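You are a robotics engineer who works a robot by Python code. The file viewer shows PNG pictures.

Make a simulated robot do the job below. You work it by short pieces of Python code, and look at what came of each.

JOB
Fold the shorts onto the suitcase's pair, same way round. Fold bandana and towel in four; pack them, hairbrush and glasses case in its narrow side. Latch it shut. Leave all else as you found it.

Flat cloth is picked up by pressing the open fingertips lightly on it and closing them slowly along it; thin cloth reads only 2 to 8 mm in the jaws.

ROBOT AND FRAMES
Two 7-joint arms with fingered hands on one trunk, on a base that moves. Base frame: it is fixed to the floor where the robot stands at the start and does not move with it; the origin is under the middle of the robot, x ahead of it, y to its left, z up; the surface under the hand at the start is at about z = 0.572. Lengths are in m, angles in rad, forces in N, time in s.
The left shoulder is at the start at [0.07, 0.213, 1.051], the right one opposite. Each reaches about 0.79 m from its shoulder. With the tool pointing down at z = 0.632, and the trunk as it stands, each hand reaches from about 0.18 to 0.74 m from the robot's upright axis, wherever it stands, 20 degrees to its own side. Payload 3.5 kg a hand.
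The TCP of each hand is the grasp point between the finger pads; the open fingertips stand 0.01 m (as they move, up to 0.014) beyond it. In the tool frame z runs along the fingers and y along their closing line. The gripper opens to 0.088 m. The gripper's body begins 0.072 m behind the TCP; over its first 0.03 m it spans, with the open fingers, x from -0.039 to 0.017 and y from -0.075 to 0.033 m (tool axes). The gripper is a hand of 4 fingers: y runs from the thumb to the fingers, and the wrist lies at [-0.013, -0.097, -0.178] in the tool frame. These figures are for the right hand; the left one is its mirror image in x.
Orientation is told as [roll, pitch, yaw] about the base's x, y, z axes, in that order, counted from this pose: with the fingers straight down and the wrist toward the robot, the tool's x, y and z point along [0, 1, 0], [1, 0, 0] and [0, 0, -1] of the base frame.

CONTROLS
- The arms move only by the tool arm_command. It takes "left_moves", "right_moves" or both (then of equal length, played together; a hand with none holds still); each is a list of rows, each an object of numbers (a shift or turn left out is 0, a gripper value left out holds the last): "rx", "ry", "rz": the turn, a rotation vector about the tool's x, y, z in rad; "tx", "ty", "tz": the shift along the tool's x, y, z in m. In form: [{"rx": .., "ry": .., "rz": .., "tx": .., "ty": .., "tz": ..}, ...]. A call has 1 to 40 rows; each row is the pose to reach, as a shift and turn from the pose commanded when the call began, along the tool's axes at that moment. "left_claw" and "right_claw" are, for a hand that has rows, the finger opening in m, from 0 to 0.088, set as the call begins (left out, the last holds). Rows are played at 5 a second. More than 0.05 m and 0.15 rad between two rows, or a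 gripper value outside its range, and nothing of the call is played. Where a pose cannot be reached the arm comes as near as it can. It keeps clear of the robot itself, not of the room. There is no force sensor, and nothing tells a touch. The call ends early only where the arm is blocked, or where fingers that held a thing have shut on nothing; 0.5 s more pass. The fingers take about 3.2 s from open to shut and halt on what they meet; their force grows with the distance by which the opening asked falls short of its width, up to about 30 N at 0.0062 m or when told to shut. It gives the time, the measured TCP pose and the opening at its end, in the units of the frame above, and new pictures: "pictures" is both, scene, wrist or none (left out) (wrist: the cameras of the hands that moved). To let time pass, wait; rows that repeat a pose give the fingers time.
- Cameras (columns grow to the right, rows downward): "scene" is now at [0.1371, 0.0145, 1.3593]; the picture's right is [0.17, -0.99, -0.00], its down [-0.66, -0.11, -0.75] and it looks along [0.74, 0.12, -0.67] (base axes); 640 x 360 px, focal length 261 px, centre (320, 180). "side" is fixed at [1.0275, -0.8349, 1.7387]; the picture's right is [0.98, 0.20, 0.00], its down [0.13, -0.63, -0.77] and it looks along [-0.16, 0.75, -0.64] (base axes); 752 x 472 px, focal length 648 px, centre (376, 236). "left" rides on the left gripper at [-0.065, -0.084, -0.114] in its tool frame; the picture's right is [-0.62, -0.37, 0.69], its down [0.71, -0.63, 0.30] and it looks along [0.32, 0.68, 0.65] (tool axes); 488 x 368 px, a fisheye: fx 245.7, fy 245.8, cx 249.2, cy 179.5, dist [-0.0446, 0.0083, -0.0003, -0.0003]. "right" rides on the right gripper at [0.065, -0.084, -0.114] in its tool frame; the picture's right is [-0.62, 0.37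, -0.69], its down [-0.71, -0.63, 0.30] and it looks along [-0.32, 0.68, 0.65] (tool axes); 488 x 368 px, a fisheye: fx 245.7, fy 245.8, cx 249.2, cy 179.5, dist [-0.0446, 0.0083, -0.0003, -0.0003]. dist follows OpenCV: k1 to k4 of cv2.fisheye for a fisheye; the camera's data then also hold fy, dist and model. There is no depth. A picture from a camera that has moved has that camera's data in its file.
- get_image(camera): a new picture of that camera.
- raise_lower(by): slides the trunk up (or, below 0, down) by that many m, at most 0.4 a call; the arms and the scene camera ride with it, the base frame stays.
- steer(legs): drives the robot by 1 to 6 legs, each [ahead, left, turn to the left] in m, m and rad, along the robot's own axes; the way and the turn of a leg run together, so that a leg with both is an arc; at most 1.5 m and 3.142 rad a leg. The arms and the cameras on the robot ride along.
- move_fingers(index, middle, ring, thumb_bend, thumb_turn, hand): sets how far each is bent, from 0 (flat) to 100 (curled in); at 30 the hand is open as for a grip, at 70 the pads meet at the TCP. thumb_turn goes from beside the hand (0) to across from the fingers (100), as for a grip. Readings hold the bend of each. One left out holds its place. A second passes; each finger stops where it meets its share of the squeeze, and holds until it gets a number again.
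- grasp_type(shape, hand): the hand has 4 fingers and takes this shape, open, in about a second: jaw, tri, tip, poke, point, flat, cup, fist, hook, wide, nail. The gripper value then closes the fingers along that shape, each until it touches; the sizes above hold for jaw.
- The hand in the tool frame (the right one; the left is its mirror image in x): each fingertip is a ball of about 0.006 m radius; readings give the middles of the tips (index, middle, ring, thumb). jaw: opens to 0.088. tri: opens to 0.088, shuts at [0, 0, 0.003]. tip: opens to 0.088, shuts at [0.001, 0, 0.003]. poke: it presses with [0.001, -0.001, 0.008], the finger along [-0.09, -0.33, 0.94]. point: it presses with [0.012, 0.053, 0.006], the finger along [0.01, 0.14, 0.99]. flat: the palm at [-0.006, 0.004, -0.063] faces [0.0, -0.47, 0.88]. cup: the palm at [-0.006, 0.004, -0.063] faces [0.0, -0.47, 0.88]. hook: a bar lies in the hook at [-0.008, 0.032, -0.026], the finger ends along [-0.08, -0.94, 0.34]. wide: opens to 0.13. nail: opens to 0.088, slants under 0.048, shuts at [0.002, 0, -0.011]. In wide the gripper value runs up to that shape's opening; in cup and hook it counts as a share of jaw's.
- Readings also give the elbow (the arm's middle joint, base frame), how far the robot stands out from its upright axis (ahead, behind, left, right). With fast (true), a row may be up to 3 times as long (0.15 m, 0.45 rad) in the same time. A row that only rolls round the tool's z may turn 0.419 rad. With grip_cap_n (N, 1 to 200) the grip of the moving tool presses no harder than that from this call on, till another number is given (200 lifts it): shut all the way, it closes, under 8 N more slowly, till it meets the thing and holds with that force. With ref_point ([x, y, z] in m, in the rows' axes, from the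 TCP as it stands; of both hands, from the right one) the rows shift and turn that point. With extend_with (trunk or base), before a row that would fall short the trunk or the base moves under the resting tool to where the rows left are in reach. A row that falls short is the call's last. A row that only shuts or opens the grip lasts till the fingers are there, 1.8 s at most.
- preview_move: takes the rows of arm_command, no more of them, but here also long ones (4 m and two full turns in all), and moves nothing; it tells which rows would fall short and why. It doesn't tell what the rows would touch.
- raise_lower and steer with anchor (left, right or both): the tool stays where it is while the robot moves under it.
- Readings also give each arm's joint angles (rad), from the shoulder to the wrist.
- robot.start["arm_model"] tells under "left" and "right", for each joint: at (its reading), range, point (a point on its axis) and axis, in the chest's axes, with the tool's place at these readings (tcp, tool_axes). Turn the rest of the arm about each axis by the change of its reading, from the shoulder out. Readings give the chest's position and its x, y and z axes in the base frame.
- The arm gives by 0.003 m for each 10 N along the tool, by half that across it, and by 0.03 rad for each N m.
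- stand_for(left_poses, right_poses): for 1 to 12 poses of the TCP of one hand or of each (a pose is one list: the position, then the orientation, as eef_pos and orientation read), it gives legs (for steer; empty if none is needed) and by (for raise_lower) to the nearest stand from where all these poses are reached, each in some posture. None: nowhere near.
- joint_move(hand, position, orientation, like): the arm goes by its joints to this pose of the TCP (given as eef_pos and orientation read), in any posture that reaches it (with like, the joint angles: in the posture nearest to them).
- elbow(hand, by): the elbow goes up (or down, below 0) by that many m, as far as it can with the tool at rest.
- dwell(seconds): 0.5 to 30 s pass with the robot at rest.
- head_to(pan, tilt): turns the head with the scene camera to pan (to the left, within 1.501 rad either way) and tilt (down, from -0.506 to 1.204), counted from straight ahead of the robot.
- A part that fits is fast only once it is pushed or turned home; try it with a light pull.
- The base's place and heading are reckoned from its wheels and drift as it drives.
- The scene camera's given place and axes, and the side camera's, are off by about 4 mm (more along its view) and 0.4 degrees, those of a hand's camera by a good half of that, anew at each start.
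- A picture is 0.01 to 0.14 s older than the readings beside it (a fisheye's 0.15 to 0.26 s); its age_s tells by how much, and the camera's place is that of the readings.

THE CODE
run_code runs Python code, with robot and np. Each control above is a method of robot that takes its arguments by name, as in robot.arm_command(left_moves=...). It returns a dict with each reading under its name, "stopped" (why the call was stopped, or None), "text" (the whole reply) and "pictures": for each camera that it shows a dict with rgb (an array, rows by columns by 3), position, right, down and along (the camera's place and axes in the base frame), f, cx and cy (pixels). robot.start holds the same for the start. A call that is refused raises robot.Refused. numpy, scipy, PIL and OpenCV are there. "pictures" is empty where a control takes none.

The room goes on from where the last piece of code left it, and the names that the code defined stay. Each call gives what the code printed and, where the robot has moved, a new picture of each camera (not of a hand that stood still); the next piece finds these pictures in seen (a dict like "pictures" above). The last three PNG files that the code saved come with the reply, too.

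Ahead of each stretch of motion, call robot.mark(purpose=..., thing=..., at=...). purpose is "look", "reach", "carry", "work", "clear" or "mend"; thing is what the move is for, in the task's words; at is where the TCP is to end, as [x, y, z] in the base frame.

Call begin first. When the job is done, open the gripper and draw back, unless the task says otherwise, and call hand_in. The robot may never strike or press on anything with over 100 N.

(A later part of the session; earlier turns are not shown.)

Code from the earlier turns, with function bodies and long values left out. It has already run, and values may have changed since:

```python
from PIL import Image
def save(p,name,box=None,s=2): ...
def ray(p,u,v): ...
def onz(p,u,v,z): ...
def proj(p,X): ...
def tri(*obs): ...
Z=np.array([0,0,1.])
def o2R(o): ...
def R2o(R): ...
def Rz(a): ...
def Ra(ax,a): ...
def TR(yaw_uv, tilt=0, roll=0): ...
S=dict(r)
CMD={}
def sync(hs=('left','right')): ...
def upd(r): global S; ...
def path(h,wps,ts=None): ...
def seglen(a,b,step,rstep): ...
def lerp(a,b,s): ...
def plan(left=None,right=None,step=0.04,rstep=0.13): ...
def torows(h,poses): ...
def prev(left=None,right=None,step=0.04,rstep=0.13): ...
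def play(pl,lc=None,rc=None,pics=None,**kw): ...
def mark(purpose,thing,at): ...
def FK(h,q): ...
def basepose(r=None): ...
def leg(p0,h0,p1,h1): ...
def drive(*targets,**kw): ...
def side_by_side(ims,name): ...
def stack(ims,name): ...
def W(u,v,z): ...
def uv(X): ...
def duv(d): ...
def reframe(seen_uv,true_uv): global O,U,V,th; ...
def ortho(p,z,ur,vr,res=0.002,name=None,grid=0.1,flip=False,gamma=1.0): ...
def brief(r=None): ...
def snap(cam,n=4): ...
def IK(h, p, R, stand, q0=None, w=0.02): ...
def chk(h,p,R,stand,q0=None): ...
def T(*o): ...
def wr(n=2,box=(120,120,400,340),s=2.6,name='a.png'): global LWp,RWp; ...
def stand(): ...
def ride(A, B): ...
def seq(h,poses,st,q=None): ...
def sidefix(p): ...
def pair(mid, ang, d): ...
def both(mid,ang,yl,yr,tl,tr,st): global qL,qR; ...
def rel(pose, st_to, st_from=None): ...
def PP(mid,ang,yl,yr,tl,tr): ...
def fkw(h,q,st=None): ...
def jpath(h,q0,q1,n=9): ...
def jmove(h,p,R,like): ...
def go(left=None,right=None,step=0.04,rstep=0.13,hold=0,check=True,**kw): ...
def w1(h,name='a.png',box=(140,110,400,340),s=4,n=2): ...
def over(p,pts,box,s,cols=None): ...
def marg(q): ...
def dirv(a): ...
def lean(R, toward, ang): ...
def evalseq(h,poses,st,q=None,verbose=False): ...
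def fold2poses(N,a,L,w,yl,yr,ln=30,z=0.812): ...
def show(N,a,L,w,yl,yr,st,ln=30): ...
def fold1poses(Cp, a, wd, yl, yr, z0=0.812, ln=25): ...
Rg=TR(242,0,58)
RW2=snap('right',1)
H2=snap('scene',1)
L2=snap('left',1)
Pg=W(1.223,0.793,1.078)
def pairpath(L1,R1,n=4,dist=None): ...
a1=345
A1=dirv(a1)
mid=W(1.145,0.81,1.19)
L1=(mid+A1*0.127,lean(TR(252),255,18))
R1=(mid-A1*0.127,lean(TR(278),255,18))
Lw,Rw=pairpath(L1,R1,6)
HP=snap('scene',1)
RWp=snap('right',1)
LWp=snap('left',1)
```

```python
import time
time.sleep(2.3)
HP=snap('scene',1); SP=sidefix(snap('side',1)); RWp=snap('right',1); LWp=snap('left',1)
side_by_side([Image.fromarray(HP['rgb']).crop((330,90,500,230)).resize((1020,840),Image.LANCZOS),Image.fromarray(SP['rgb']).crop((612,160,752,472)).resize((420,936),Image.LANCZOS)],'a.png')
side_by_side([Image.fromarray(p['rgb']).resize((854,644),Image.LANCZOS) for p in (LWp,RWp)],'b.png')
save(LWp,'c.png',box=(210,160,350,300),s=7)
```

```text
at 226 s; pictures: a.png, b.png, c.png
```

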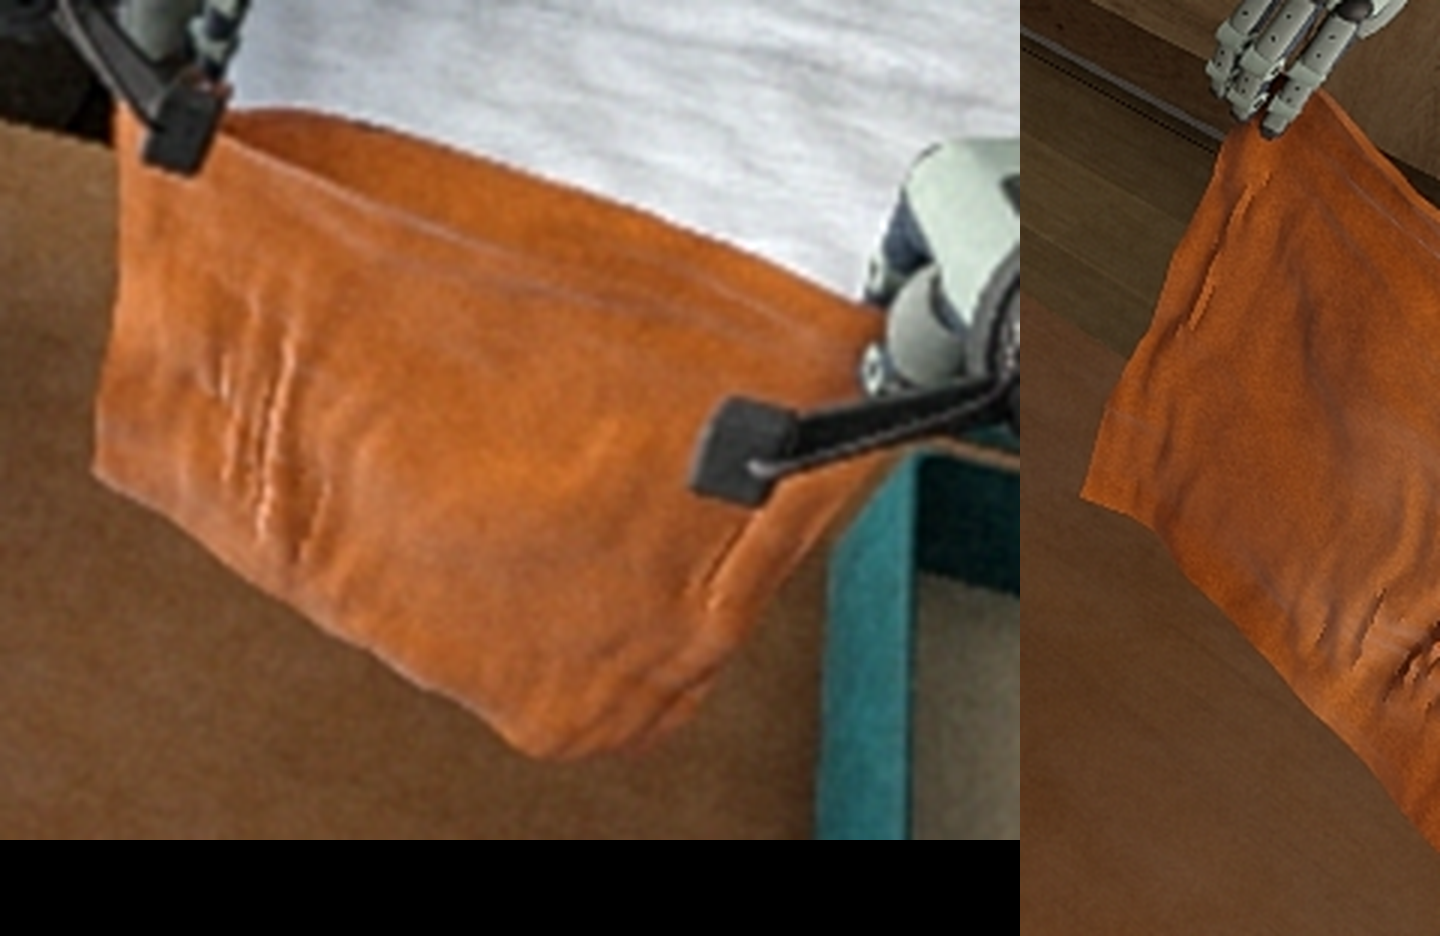

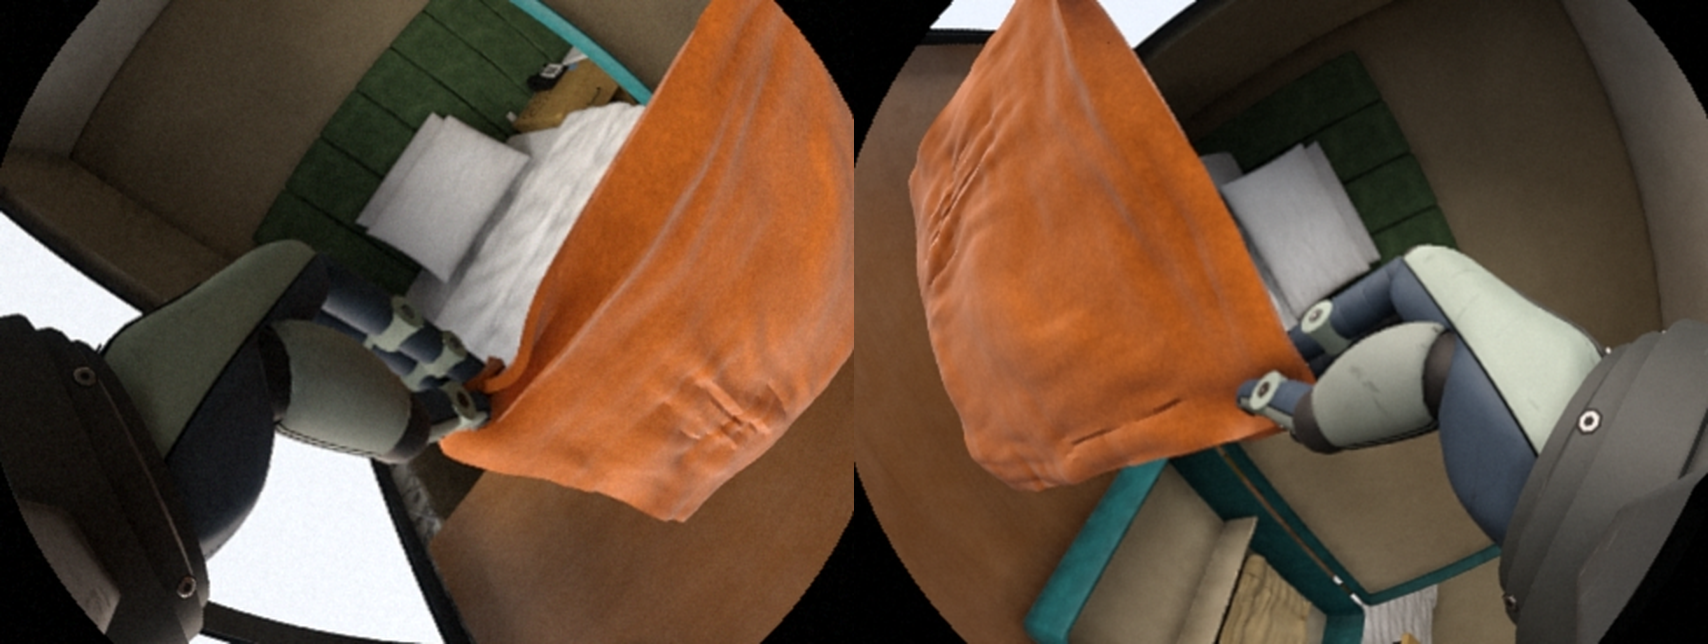

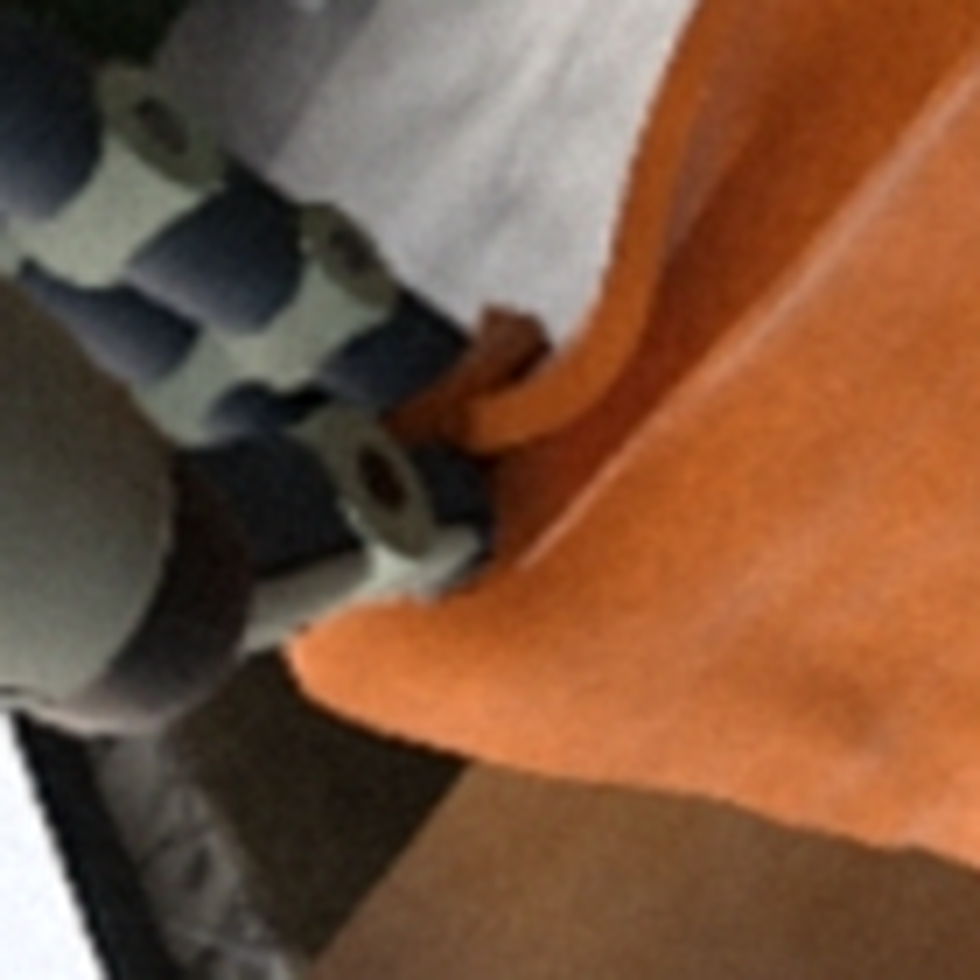

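```python
print('BL',T((HP,345.8,168.3),(LWp,390,297),(RWp,32,103)))
print('BR',T((SP,632.7,325.7),(RWp,106,280)),T((SP,632.7,325.7),(HP,445,210)))
ortho(HP,0.797,(0.7,1.7),(0.35,1.15),0.001,'a.png')
```

```text
BL (array([1.2836, 0.7685, 0.929 ]), array([0.0027, 0.0022, 0.0006]))
BR (array([0.9976, 0.8209, 0.9275]), array([0.0085, 0.0085])) (array([0.9971, 0.815 , 0.9349]), array([0.0116, 0.0116]))
at 226 s; pictures: a.png
```

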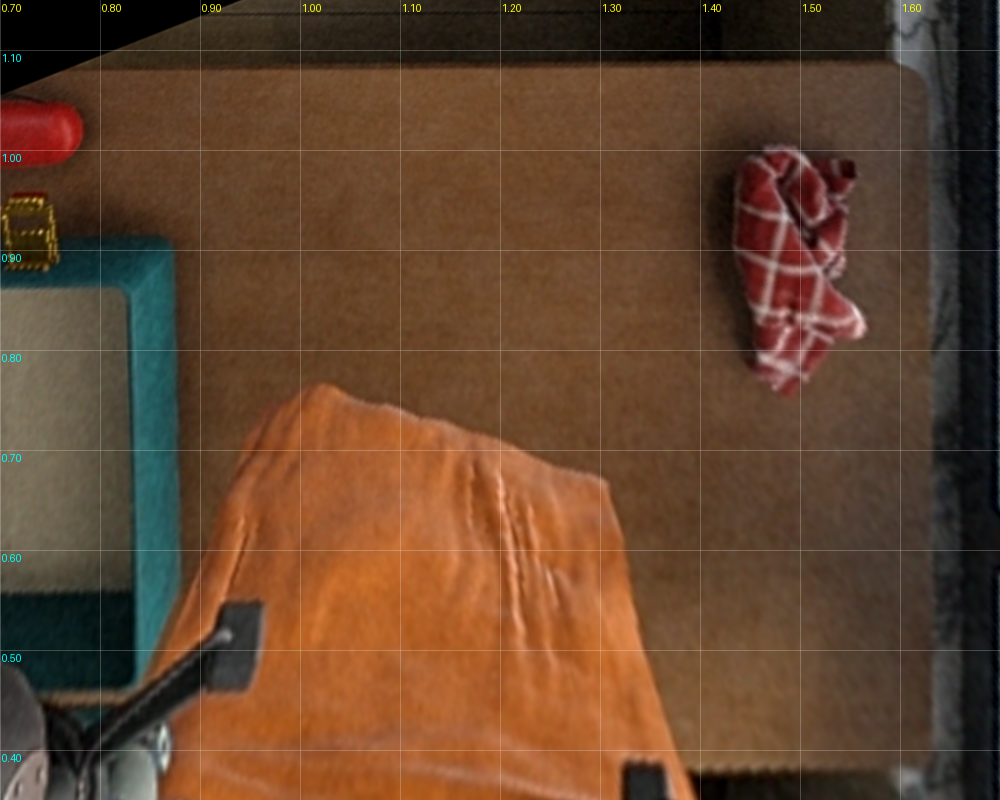

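```python
Cp=W(1.0,0.905,0); Bk=dirv(a1+90)
def pw(s,z,ln,yl=252,yr=285,wd=0.254,off=0.03):
    b=Cp+A1*off+Bk*s+Z*z
    return (b+A1*wd,lean(TR(yl),255,ln)),(b,lean(TR(yr),255,ln))
key=[(-0.055,1.10,16,252,280),(0.02,1.04,12,254,285),(0.11,0.97,6,258,292),(0.195,0.888,0,260,300),(0.11,0.90,-12,258,290),(0.02,0.82,-25,254,280)]
Lw=[pw(*k)[0] for k in key]; Rw=[pw(*k)[1] for k in key]
seq('left',Lw,stand()); seq('right',Rw,stand())
r=prev(Lw,Rw)
```

```text
left [1.26  0.778 1.1  ] err 0.000 0.00 q [ 2.28  0.25  0.53  1.77  0.2   0.29 -0.5 ] elb [1.44 1.09 1.44]
left [1.279 0.851 1.04 ] err 0.000 0.00 q [ 2.26  0.31  0.47  2.03  0.2   0.5  -0.48] elb [1.46 1.09 1.43]
left [1.303 0.938 0.97 ] err 0.000 0.00 q [ 2.14  0.33  0.4   2.25  0.22  0.74 -0.43] elb [1.47 1.08 1.4 ]
left [1.325 1.02  0.888] err 0.000 0.00 q [ 1.88  0.36  0.28  2.3   0.03  0.97 -0.6 ] elb [1.48 1.06 1.33]
left [1.303 0.938 0.9  ] err 0.000 0.00 q [ 1.98  0.19  0.42  1.95  0.33  0.35 -0.33] elb [1.43 1.05 1.36]
left [1.279 0.851 0.82 ] err 0.000 0.00 q [ 1.61 -0.05  0.37  1.1   0.31 -0.29 -0.45] elb [1.36 1.03 1.25]
right [1.015 0.844 1.1  ] err 0.000 0.00 q [ 2.12  0.69  1.05  2.18  1.08  0.63 -0.32] elb [0.79 1.06 1.38]
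right [1.034 0.917 1.04 ] err 0.000 0.00 q [ 2.03  0.61  1.    2.38  1.12  0.78 -0.11] elb [0.81 1.04 1.37]
right [1.057 1.003 0.97 ] err 0.003 0.01 q [1.62 0.53 1.18 2.49 1.45 0.98 0.1 ] elb [0.83 1.01 1.27]
right [1.079 1.086 0.888] err 0.000 0.00 q [ 1.56  0.29  0.74  2.45  0.89  1.25 -0.11] elb [0.9  1.   1.25]
right [1.057 1.003 0.9  ] err 0.000 0.00 q [ 1.72  0.64  0.8   2.25  0.6   0.68 -0.51] elb [0.8  1.03 1.29]
right [1.034 0.917 0.82 ] err 0.000 0.00 q [ 1.53  0.54  0.83  1.62  0.53  0.18 -0.58] elb [0.82 1.02 1.24]
every row is in reach
left fingertips at the last pose, as now bent (base frame): [[1.453, -0.23, 0.814], [1.461, -0.242, 0.815], [1.471, -0.253, 0.82], [1.466, -0.23, 0.821]]
right fingertips at the last pose, as now bent (base frame): [[1.33, -0.022, 0.816], [1.321, -0.009, 0.814], [1.308, -0.003, 0.816], [1.331, -0.014, 0.82]]
at 226 s; pictures: scene, side
```

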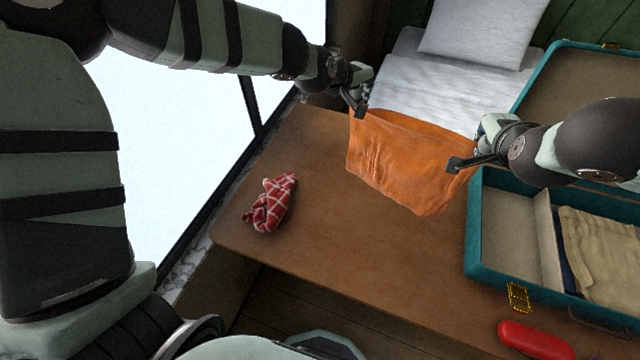

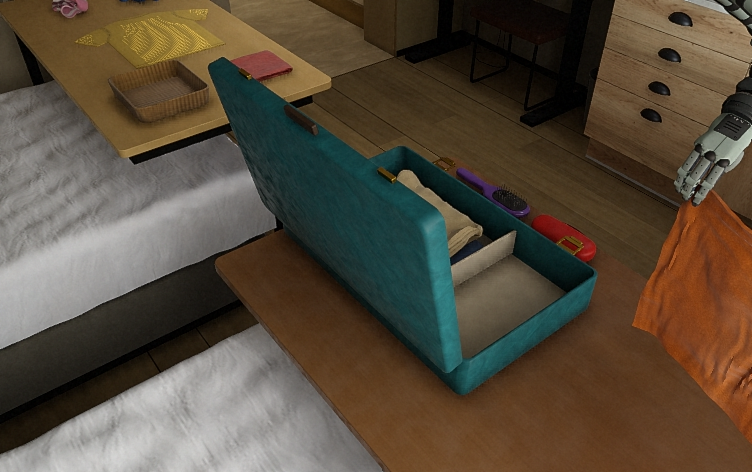

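```python
key=[(-0.055,1.10,14,252,280),(0.02,1.035,6,254,284),(0.11,0.955,-3,256,290),(0.195,0.885,-8,258,296)]
Lw=[pw(*k,wd=0.257)[0] for k in key]; Rw=[pw(*k,wd=0.257)[1] for k in key]
seq('right',Rw,stand())
mark('work','bandana',Rw[-1][0])
go(left=Lw,right=Rw,step=0.025); brief()
HP=snap('scene',3); RWp=snap('right',2); LWp=snap('left',2); SP=sidefix(snap('side',2))
ortho(HP,0.80,(0.85,1.5),(0.7,1.15),0.0007,'a.png',grid=0.05)
ortho(SP,0.80,(0.85,1.5),(0.7,1.15),0.0007,'c.png',grid=0.05)
side_by_side([Image.fromarray(p['rgb']).resize((854,644),Image.LANCZOS) for p in (LWp,RWp)],'b.png')
```

```text
right [1.015 0.844 1.1  ] err 0.000 0.00 q [ 2.13  0.7   1.06  2.16  1.07  0.58 -0.34] elb [0.78 1.07 1.38]
right [1.034 0.917 1.035] err 0.000 0.00 q [ 2.02  0.67  1.02  2.33  1.06  0.65 -0.2 ] elb [0.79 1.05 1.36]
right [1.057 1.003 0.955] err 0.000 0.00 q [ 1.79  0.61  0.96  2.43  0.96  0.82 -0.2 ] elb [0.81 1.03 1.31]
right [1.079 1.086 0.885] err 0.000 0.00 q [ 1.49  0.56  0.87  2.42  0.69  1.07 -0.48] elb [0.82 1.02 1.23]
t 230.2 stopped None base [1.1443 1.381 ] 274.4 chest z 1.2677
  left [1.3267 1.0197 0.885 ] err [-1.   0.6  0. ] rot err 0.3 open 0.0 elb [1.47 1.06 1.34] q [1.941, 0.337, 0.325, 2.255, 0.213, 0.742, -0.468]
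  right [1.0786 1.0839 0.8846] err [-0.9 -1.7 -0.4] rot err 0.3 open 0.0 elb [0.82 1.02 1.23] q [1.484, 0.552, 0.894, 2.423, 0.74, 1.075, -0.438]
at 230 s; pictures: scene, right, left, side, a.png, c.png, b.png
```

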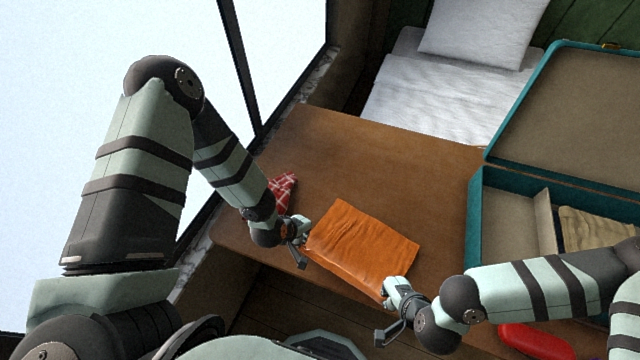

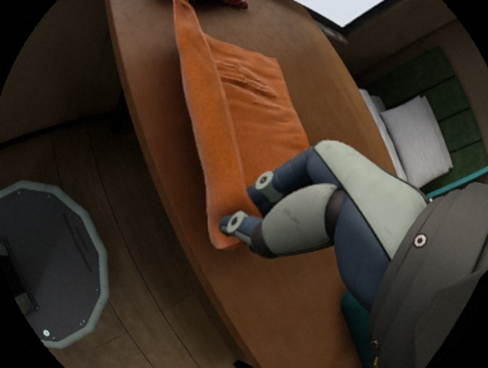

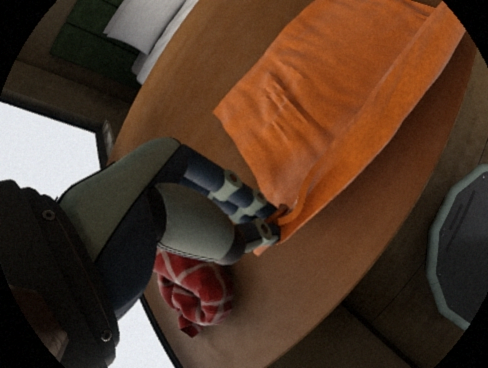

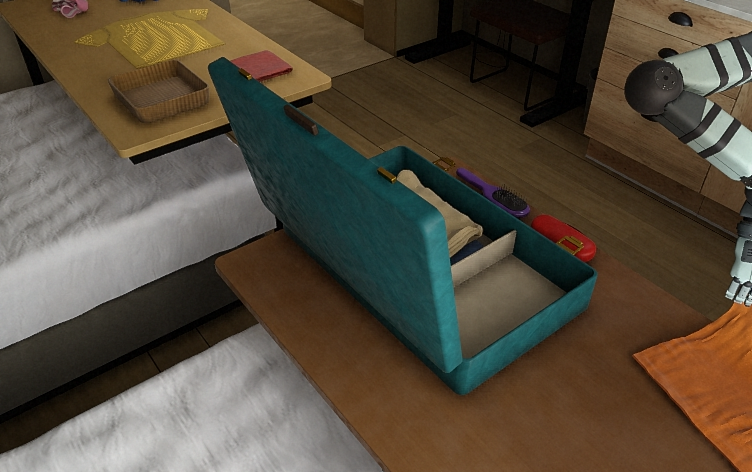

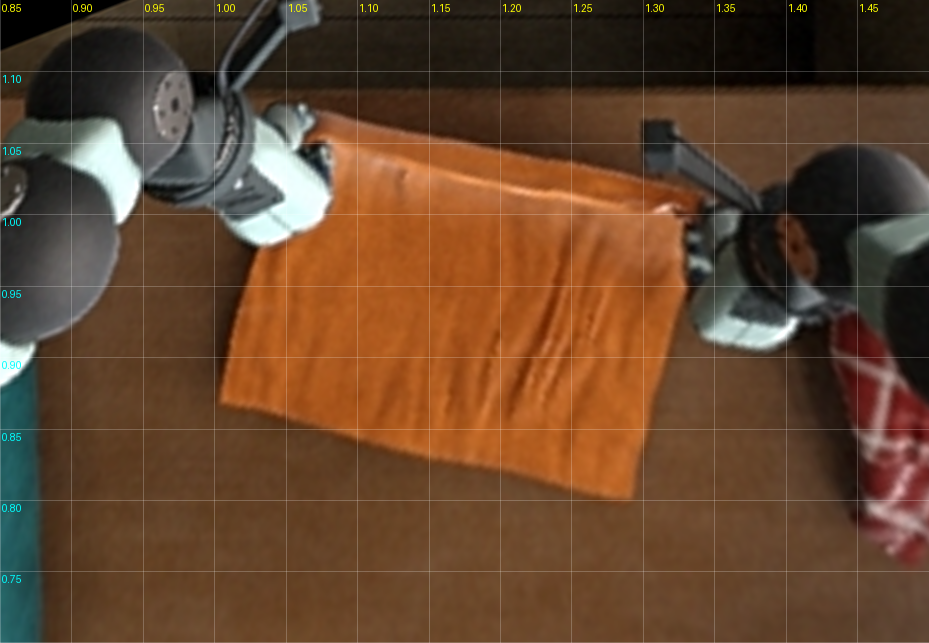

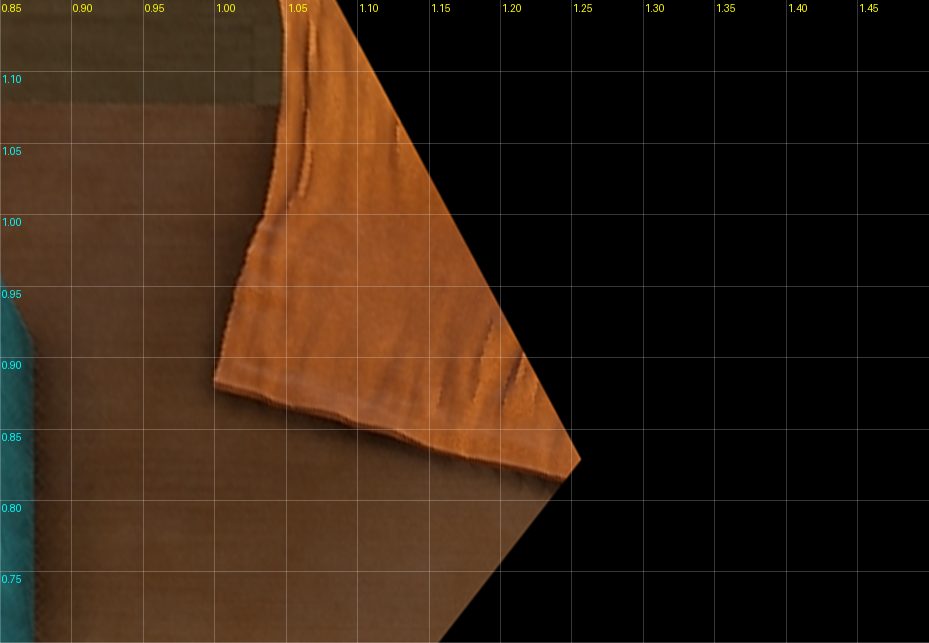

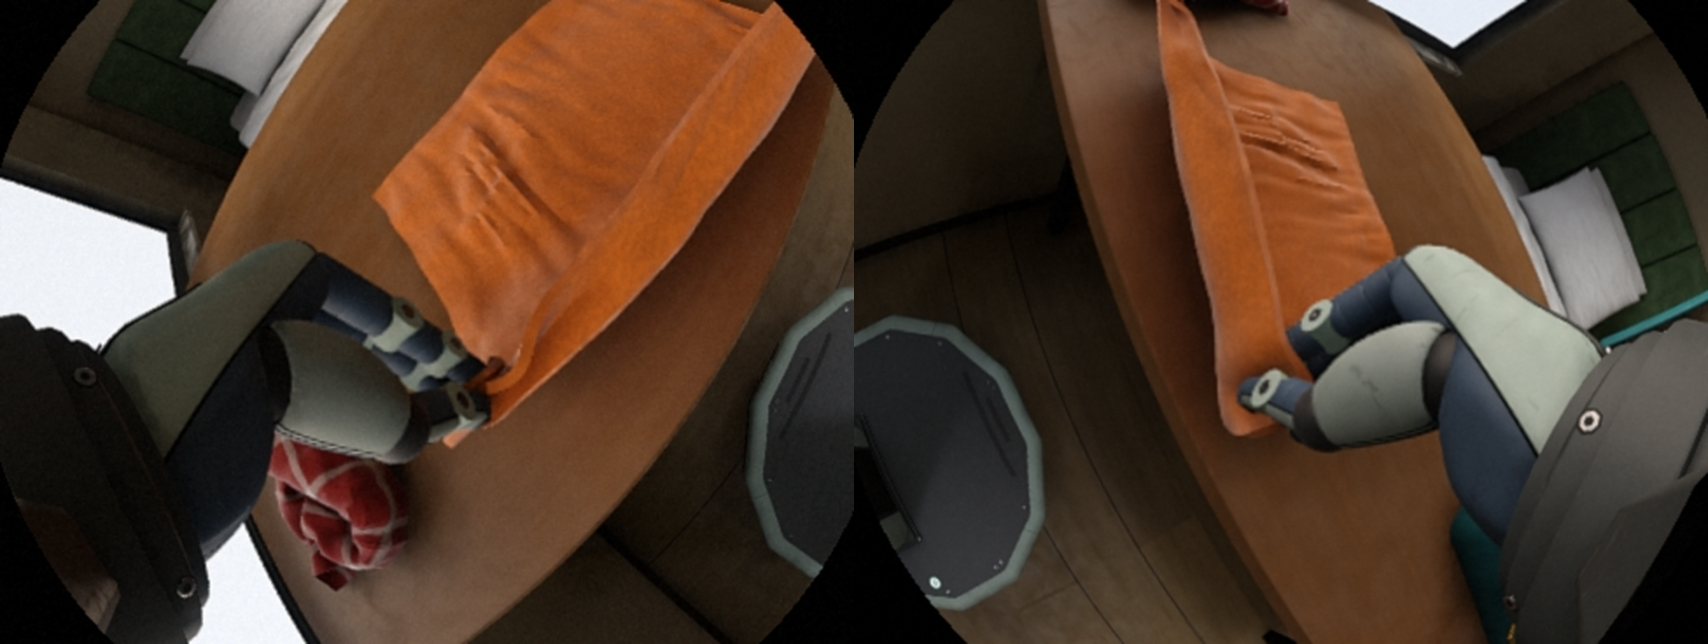

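```python
key=[(0.232,0.882,-12,258,298)]
Lw=[pw(*k,wd=0.257,off=0.036)[0] for k in key]; Rw=[pw(*k,wd=0.257,off=0.036)[1] for k in key]
seq('right',Rw,stand()); seq('left',Lw,stand())
r=prev(Lw,Rw)
```

```text
right [1.095 1.12  0.882] err 0.000 0.00 q [ 1.44  0.49  0.9   2.45  0.76  1.07 -0.37] elb [0.84 1.02 1.22]
left [1.343 1.053 0.882] err 0.000 0.00 q [ 1.94  0.36  0.28  2.32  0.22  0.74 -0.48] elb [1.48 1.06 1.34]
every row is in reach
left fingertips at the last pose, as now bent (base frame): [[1.639, -0.129, 0.877], [1.647, -0.14, 0.877], [1.658, -0.15, 0.882], [1.652, -0.128, 0.882]]
right fingertips at the last pose, as now bent (base frame): [[1.516, 0.082, 0.878], [1.503, 0.092, 0.877], [1.489, 0.095, 0.879], [1.514, 0.091, 0.882]]
at 230 s; pictures: scene, side
```

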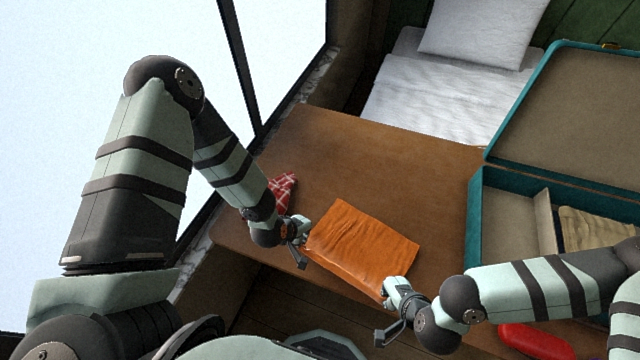

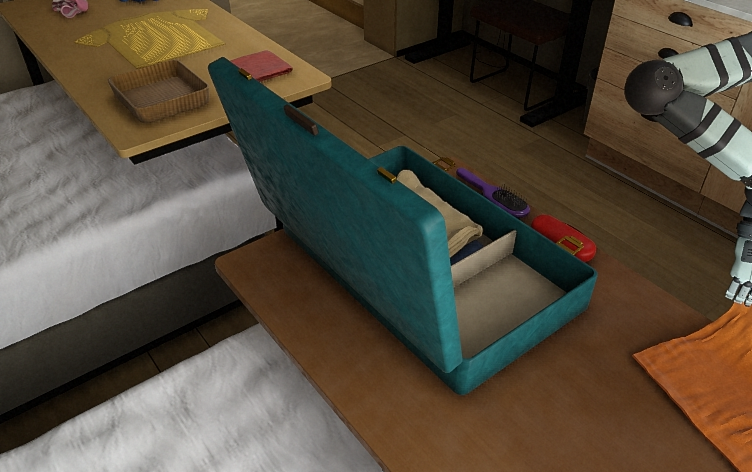

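```python
key=[(0.232,0.882,-12,258,298),(0.17,0.90,-14,257,294),(0.115,0.897,-18,256,289),(0.065,0.865,-22,255,284)]
Lw=[pw(*k,wd=0.257,off=0.038)[0] for k in key]; Rw=[pw(*k,wd=0.257,off=0.038)[1] for k in key]
mark('work','bandana',Rw[-1][0])
go(left=Lw,right=Rw,step=0.025); brief()
HP=snap('scene',3); RWp=snap('right',2); LWp=snap('left',2); SP=sidefix(snap('side',2))
ortho(HP,0.80,(0.85,1.5),(0.7,1.15),0.0007,'a.png',grid=0.05)
save(SP,'c.png',box=(560,200,752,472),s=4)
side_by_side([Image.fromarray(p['rgb']).resize((854,644),Image.LANCZOS) for p in (LWp,RWp)],'b.png')
```

```text
t 233.0 stopped None base [1.1443 1.381 ] 274.4 chest z 1.2685
  left [1.2999 0.8912 0.8647] err [-1.9 -0.2 -0.3] rot err 0.2 open 0.0 elb [1.4  1.04 1.32] q [1.84, 0.098, 0.407, 1.553, 0.318, -0.044, -0.431]
  right [1.0536 0.9575 0.8654] err [ 0.1 -0.5  0.4] rot err 0.3 open 0.0 elb [0.8  1.03 1.25] q [1.581, 0.648, 0.951, 1.929, 0.658, 0.374, -0.555]
at 233 s; pictures: scene, right, left, side, a.png, c.png, b.png
```

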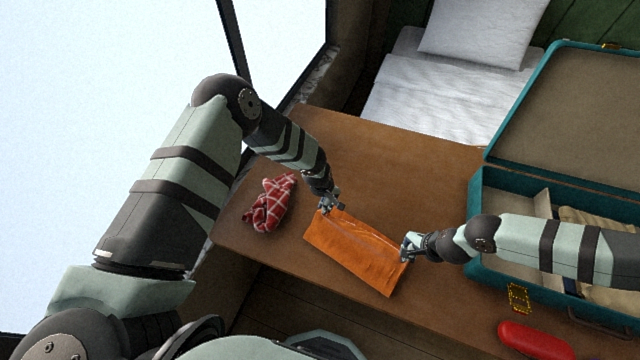

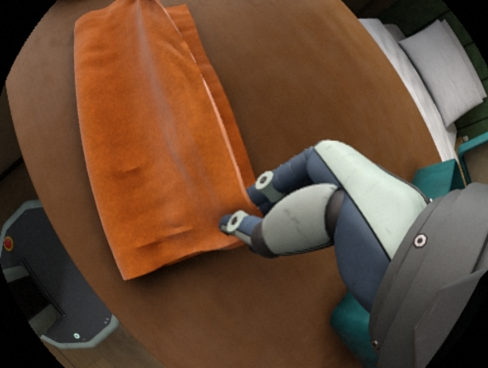

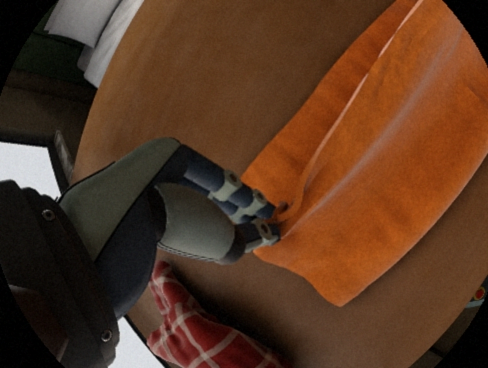

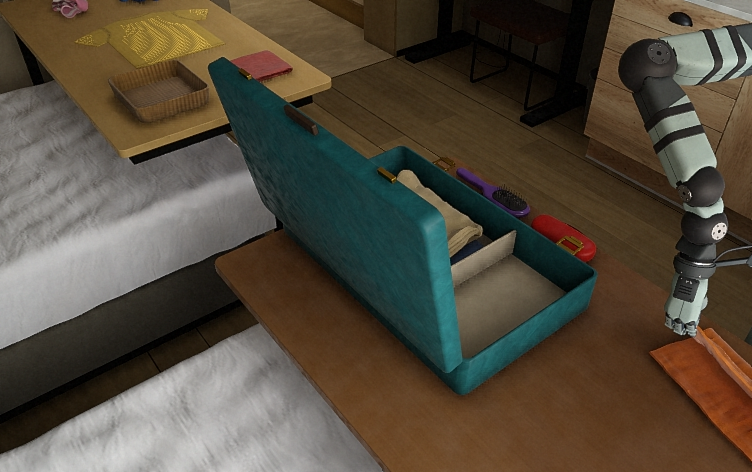

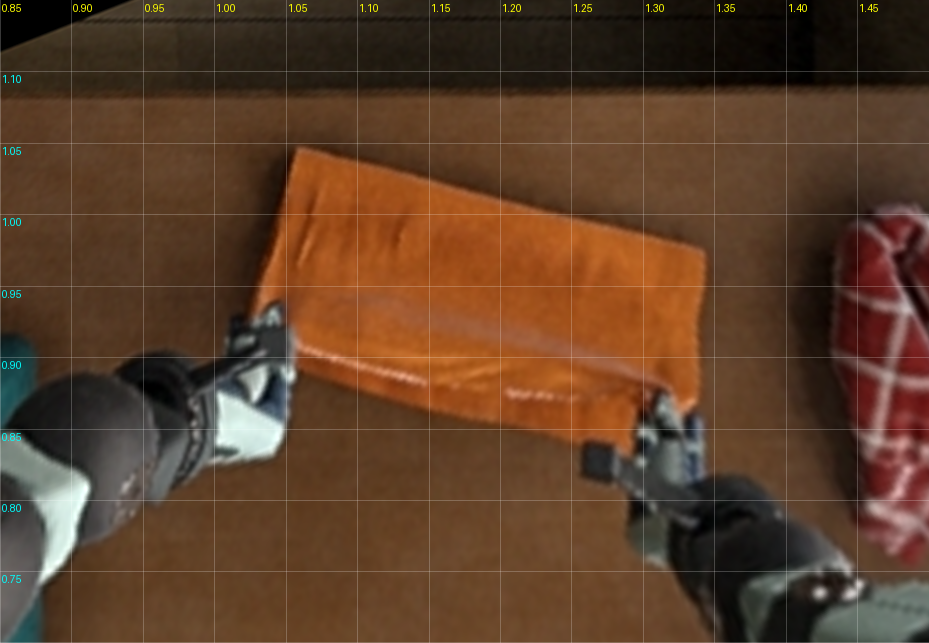

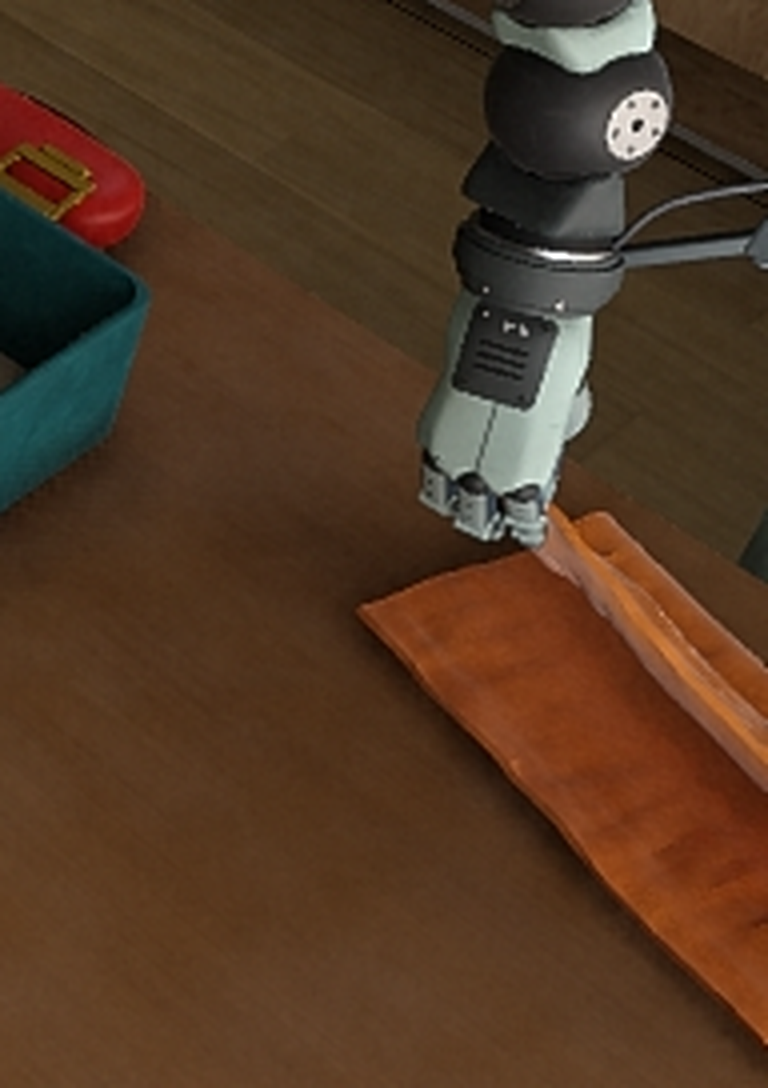

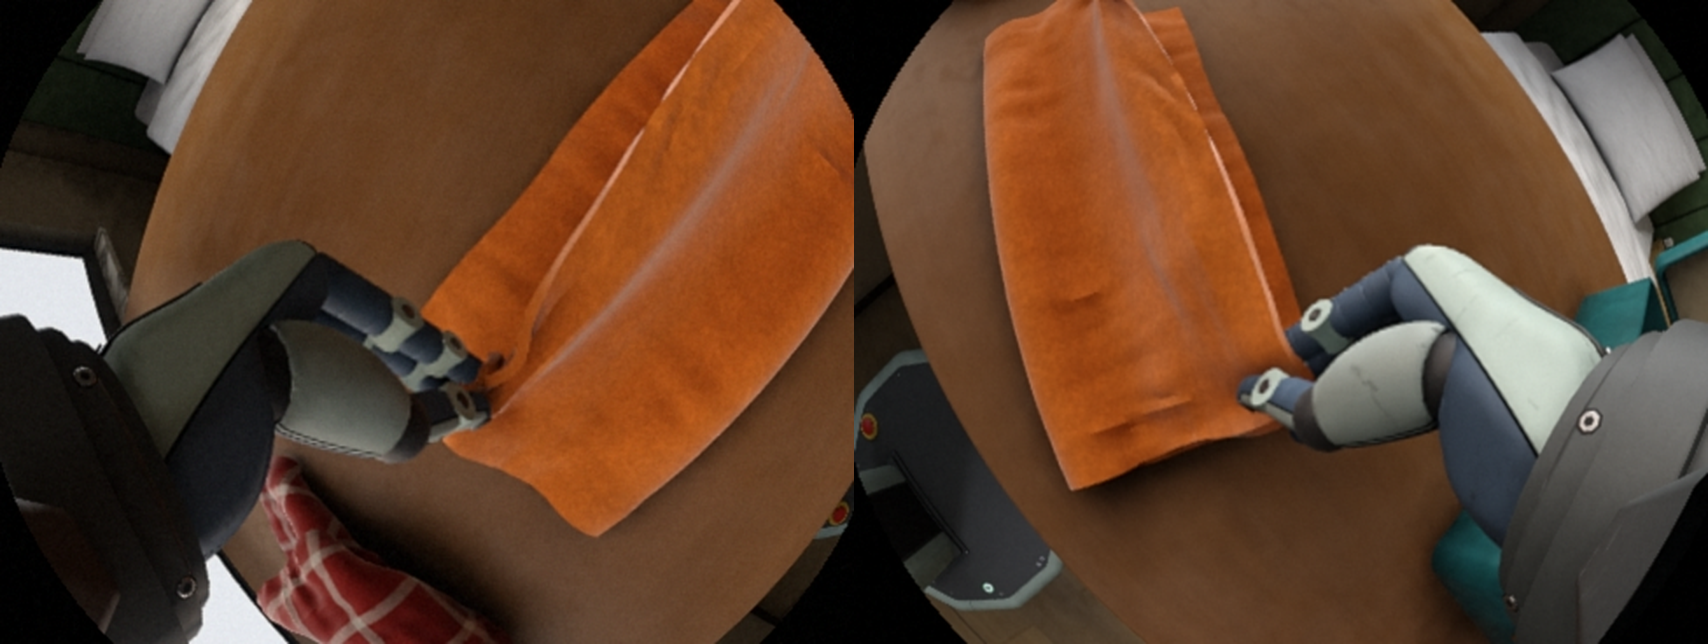

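```python
def sa(X): d=X-Cp; return np.round([d@A1,d@Bk,X[2]],4)
print('far R (side)',sa(onz(SP,560+360/4,200+610/4,0.801)))
print('far L (rw)',sa(onz(RWp,(1182-854)/1.75,8/1.75,0.801)))
print('fold L',sa(W(*T((LWp,598/1.75,536/1.75),(RWp,(986-854)/1.75,40/1.75))[0])), sa(W(1.343,0.974,0.8)))
print('fold R',sa(W(*T((RWp,(1073-854)/1.75,489/1.75),(SP,560+605/4,200+513/4))[0])), sa(W(1.057,1.047,0.8)))
print('TCP',sa(CMD['left'][0]),sa(CMD['right'][0]))
# top edge in mid: intersect rays with planes a=const
def on_a(p,x,y,a):
    o,d=ray(p,x,y); t=(a-(o-Cp)@A1)/(d@A1); return sa(o+d*t)
for x,y in ((600,200),(640,135),(680,75),(720,20)):
    print('L edge',[on_a(LWp,x/1.75,y/1.75,a) for a in (0.12,0.17,0.22)])
ortho(LWp,0.80,(0.95,1.45),(0.75,1.1),0.0007,'a.png',grid=0.05); ortho(RWp,0.80,(0.95,1.45),(0.75,1.1),0.0007,'b.png',grid=0.05)
```

```text
far R (side) [0.0149 0.0102 0.801 ]
far L (rw) [0.3106 0.0043 0.801 ]
fold L [0.3188 0.1551 0.7947] [0.3135 0.1554 0.8   ]
fold R [0.0218 0.15   0.8123] [0.0183 0.1519 0.8   ]
TCP [0.295 0.065 0.865] [0.038 0.065 0.865]
L edge [array([ 0.12  , -0.1622,  0.1909]), array([ 0.17  , -0.0439,  0.5574]), array([0.22  , 0.0744, 0.9238])]
L edge [array([ 0.12  , -0.0156,  0.6754]), array([0.17  , 0.0363, 0.8225]), array([0.22  , 0.0883, 0.9697])]
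L edge [array([0.12  , 0.0259, 0.8049]), array([0.17  , 0.0591, 0.8934]), array([0.22  , 0.0922, 0.982 ])]
L edge [array([0.12  , 0.0477, 0.8672]), array([0.17  , 0.071 , 0.9275]), array([0.22  , 0.0943, 0.9879])]
at 233 s; pictures: a.png, b.png
```

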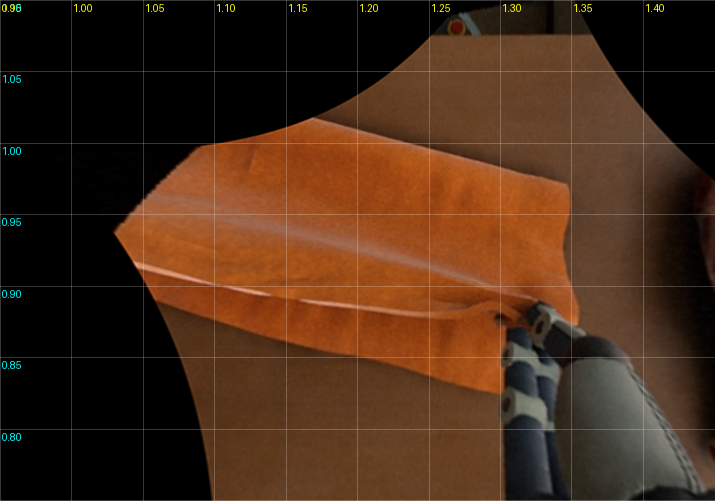

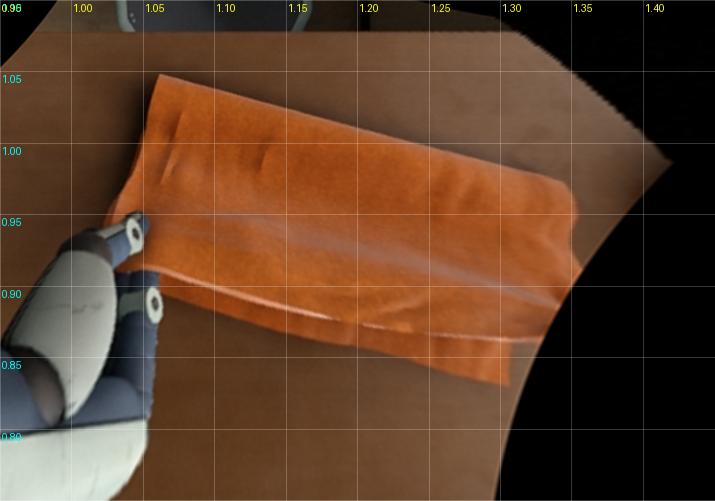

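```python
def pw2(s,zl,zr,ln,yl=255,yr=280):
    l=pw(s,zl,ln,yl,yr,wd=0.257,off=0.037)[0]; r=pw(s,zr,ln,yl,yr,wd=0.257,off=0.037)[1]; return l,r
k=[pw2(0.034,0.843,0.84,-28),pw2(0.033,0.826,0.823,-30)]
mark('work','bandana',k[-1][1][0])
go(left=[x[0] for x in k],right=[x[1] for x in k],step=0.015)
mark('clear','bandana',k[-1][1][0])
go(left=[k[-1][0]],right=[k[-1][1]],lc=0.026,rc=0.026,hold=3); brief()
wr(2,box=(130,120,400,340),s=3,name='a.png')
k=[pw2(0.008,0.836,0.833,-30),pw2(-0.012,0.87,0.87,-22)]
go(left=[x[0] for x in k],right=[x[1] for x in k],step=0.02); brief()
HP=snap('scene',3); RWp=snap('right',2); LWp=snap('left',2); SP=sidefix(snap('side',2))
ortho(HP,0.805,(0.85,1.5),(0.7,1.15),0.0007,'c.png',grid=0.05)
side_by_side([Image.fromarray(p['rgb']).resize((854,644),Image.LANCZOS) for p in (LWp,RWp)],'b.png')
```

```text
t 236.3 stopped None base [1.1443 1.381 ] 274.4 chest z 1.2686
  left [1.2923 0.8604 0.8259] err [-0.2 -0.4 -0.1] rot err 0.1 open 0.0288 elb [1.36 1.03 1.26] q [1.627, -0.038, 0.374, 1.098, 0.361, -0.382, -0.463]
  right [1.0431 0.9269 0.8229] err [-1.2 -0.4 -0.1] rot err 0.1 open 0.0257 elb [0.82 1.02 1.23] q [1.471, 0.565, 0.969, 1.597, 0.646, 0.12, -0.602]
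t 237.7 stopped None base [1.1443 1.381 ] 274.4 chest z 1.2684
  left [1.2812 0.8172 0.8692] err [ 0.3 -0.2 -0.8] rot err 0.1 open 0.0288 elb [1.36 1.03 1.29] q [1.719, -0.026, 0.401, 1.119, 0.332, -0.326, -0.456]
  right [1.0324 0.8835 0.8702] err [-0.2 -0.3  0.2] rot err 0.1 open 0.0257 elb [0.81 1.02 1.26] q [1.606, 0.59, 0.962, 1.646, 0.684, 0.173, -0.6]
at 238 s; pictures: scene, right, left, side, a.png, c.png, b.png
```

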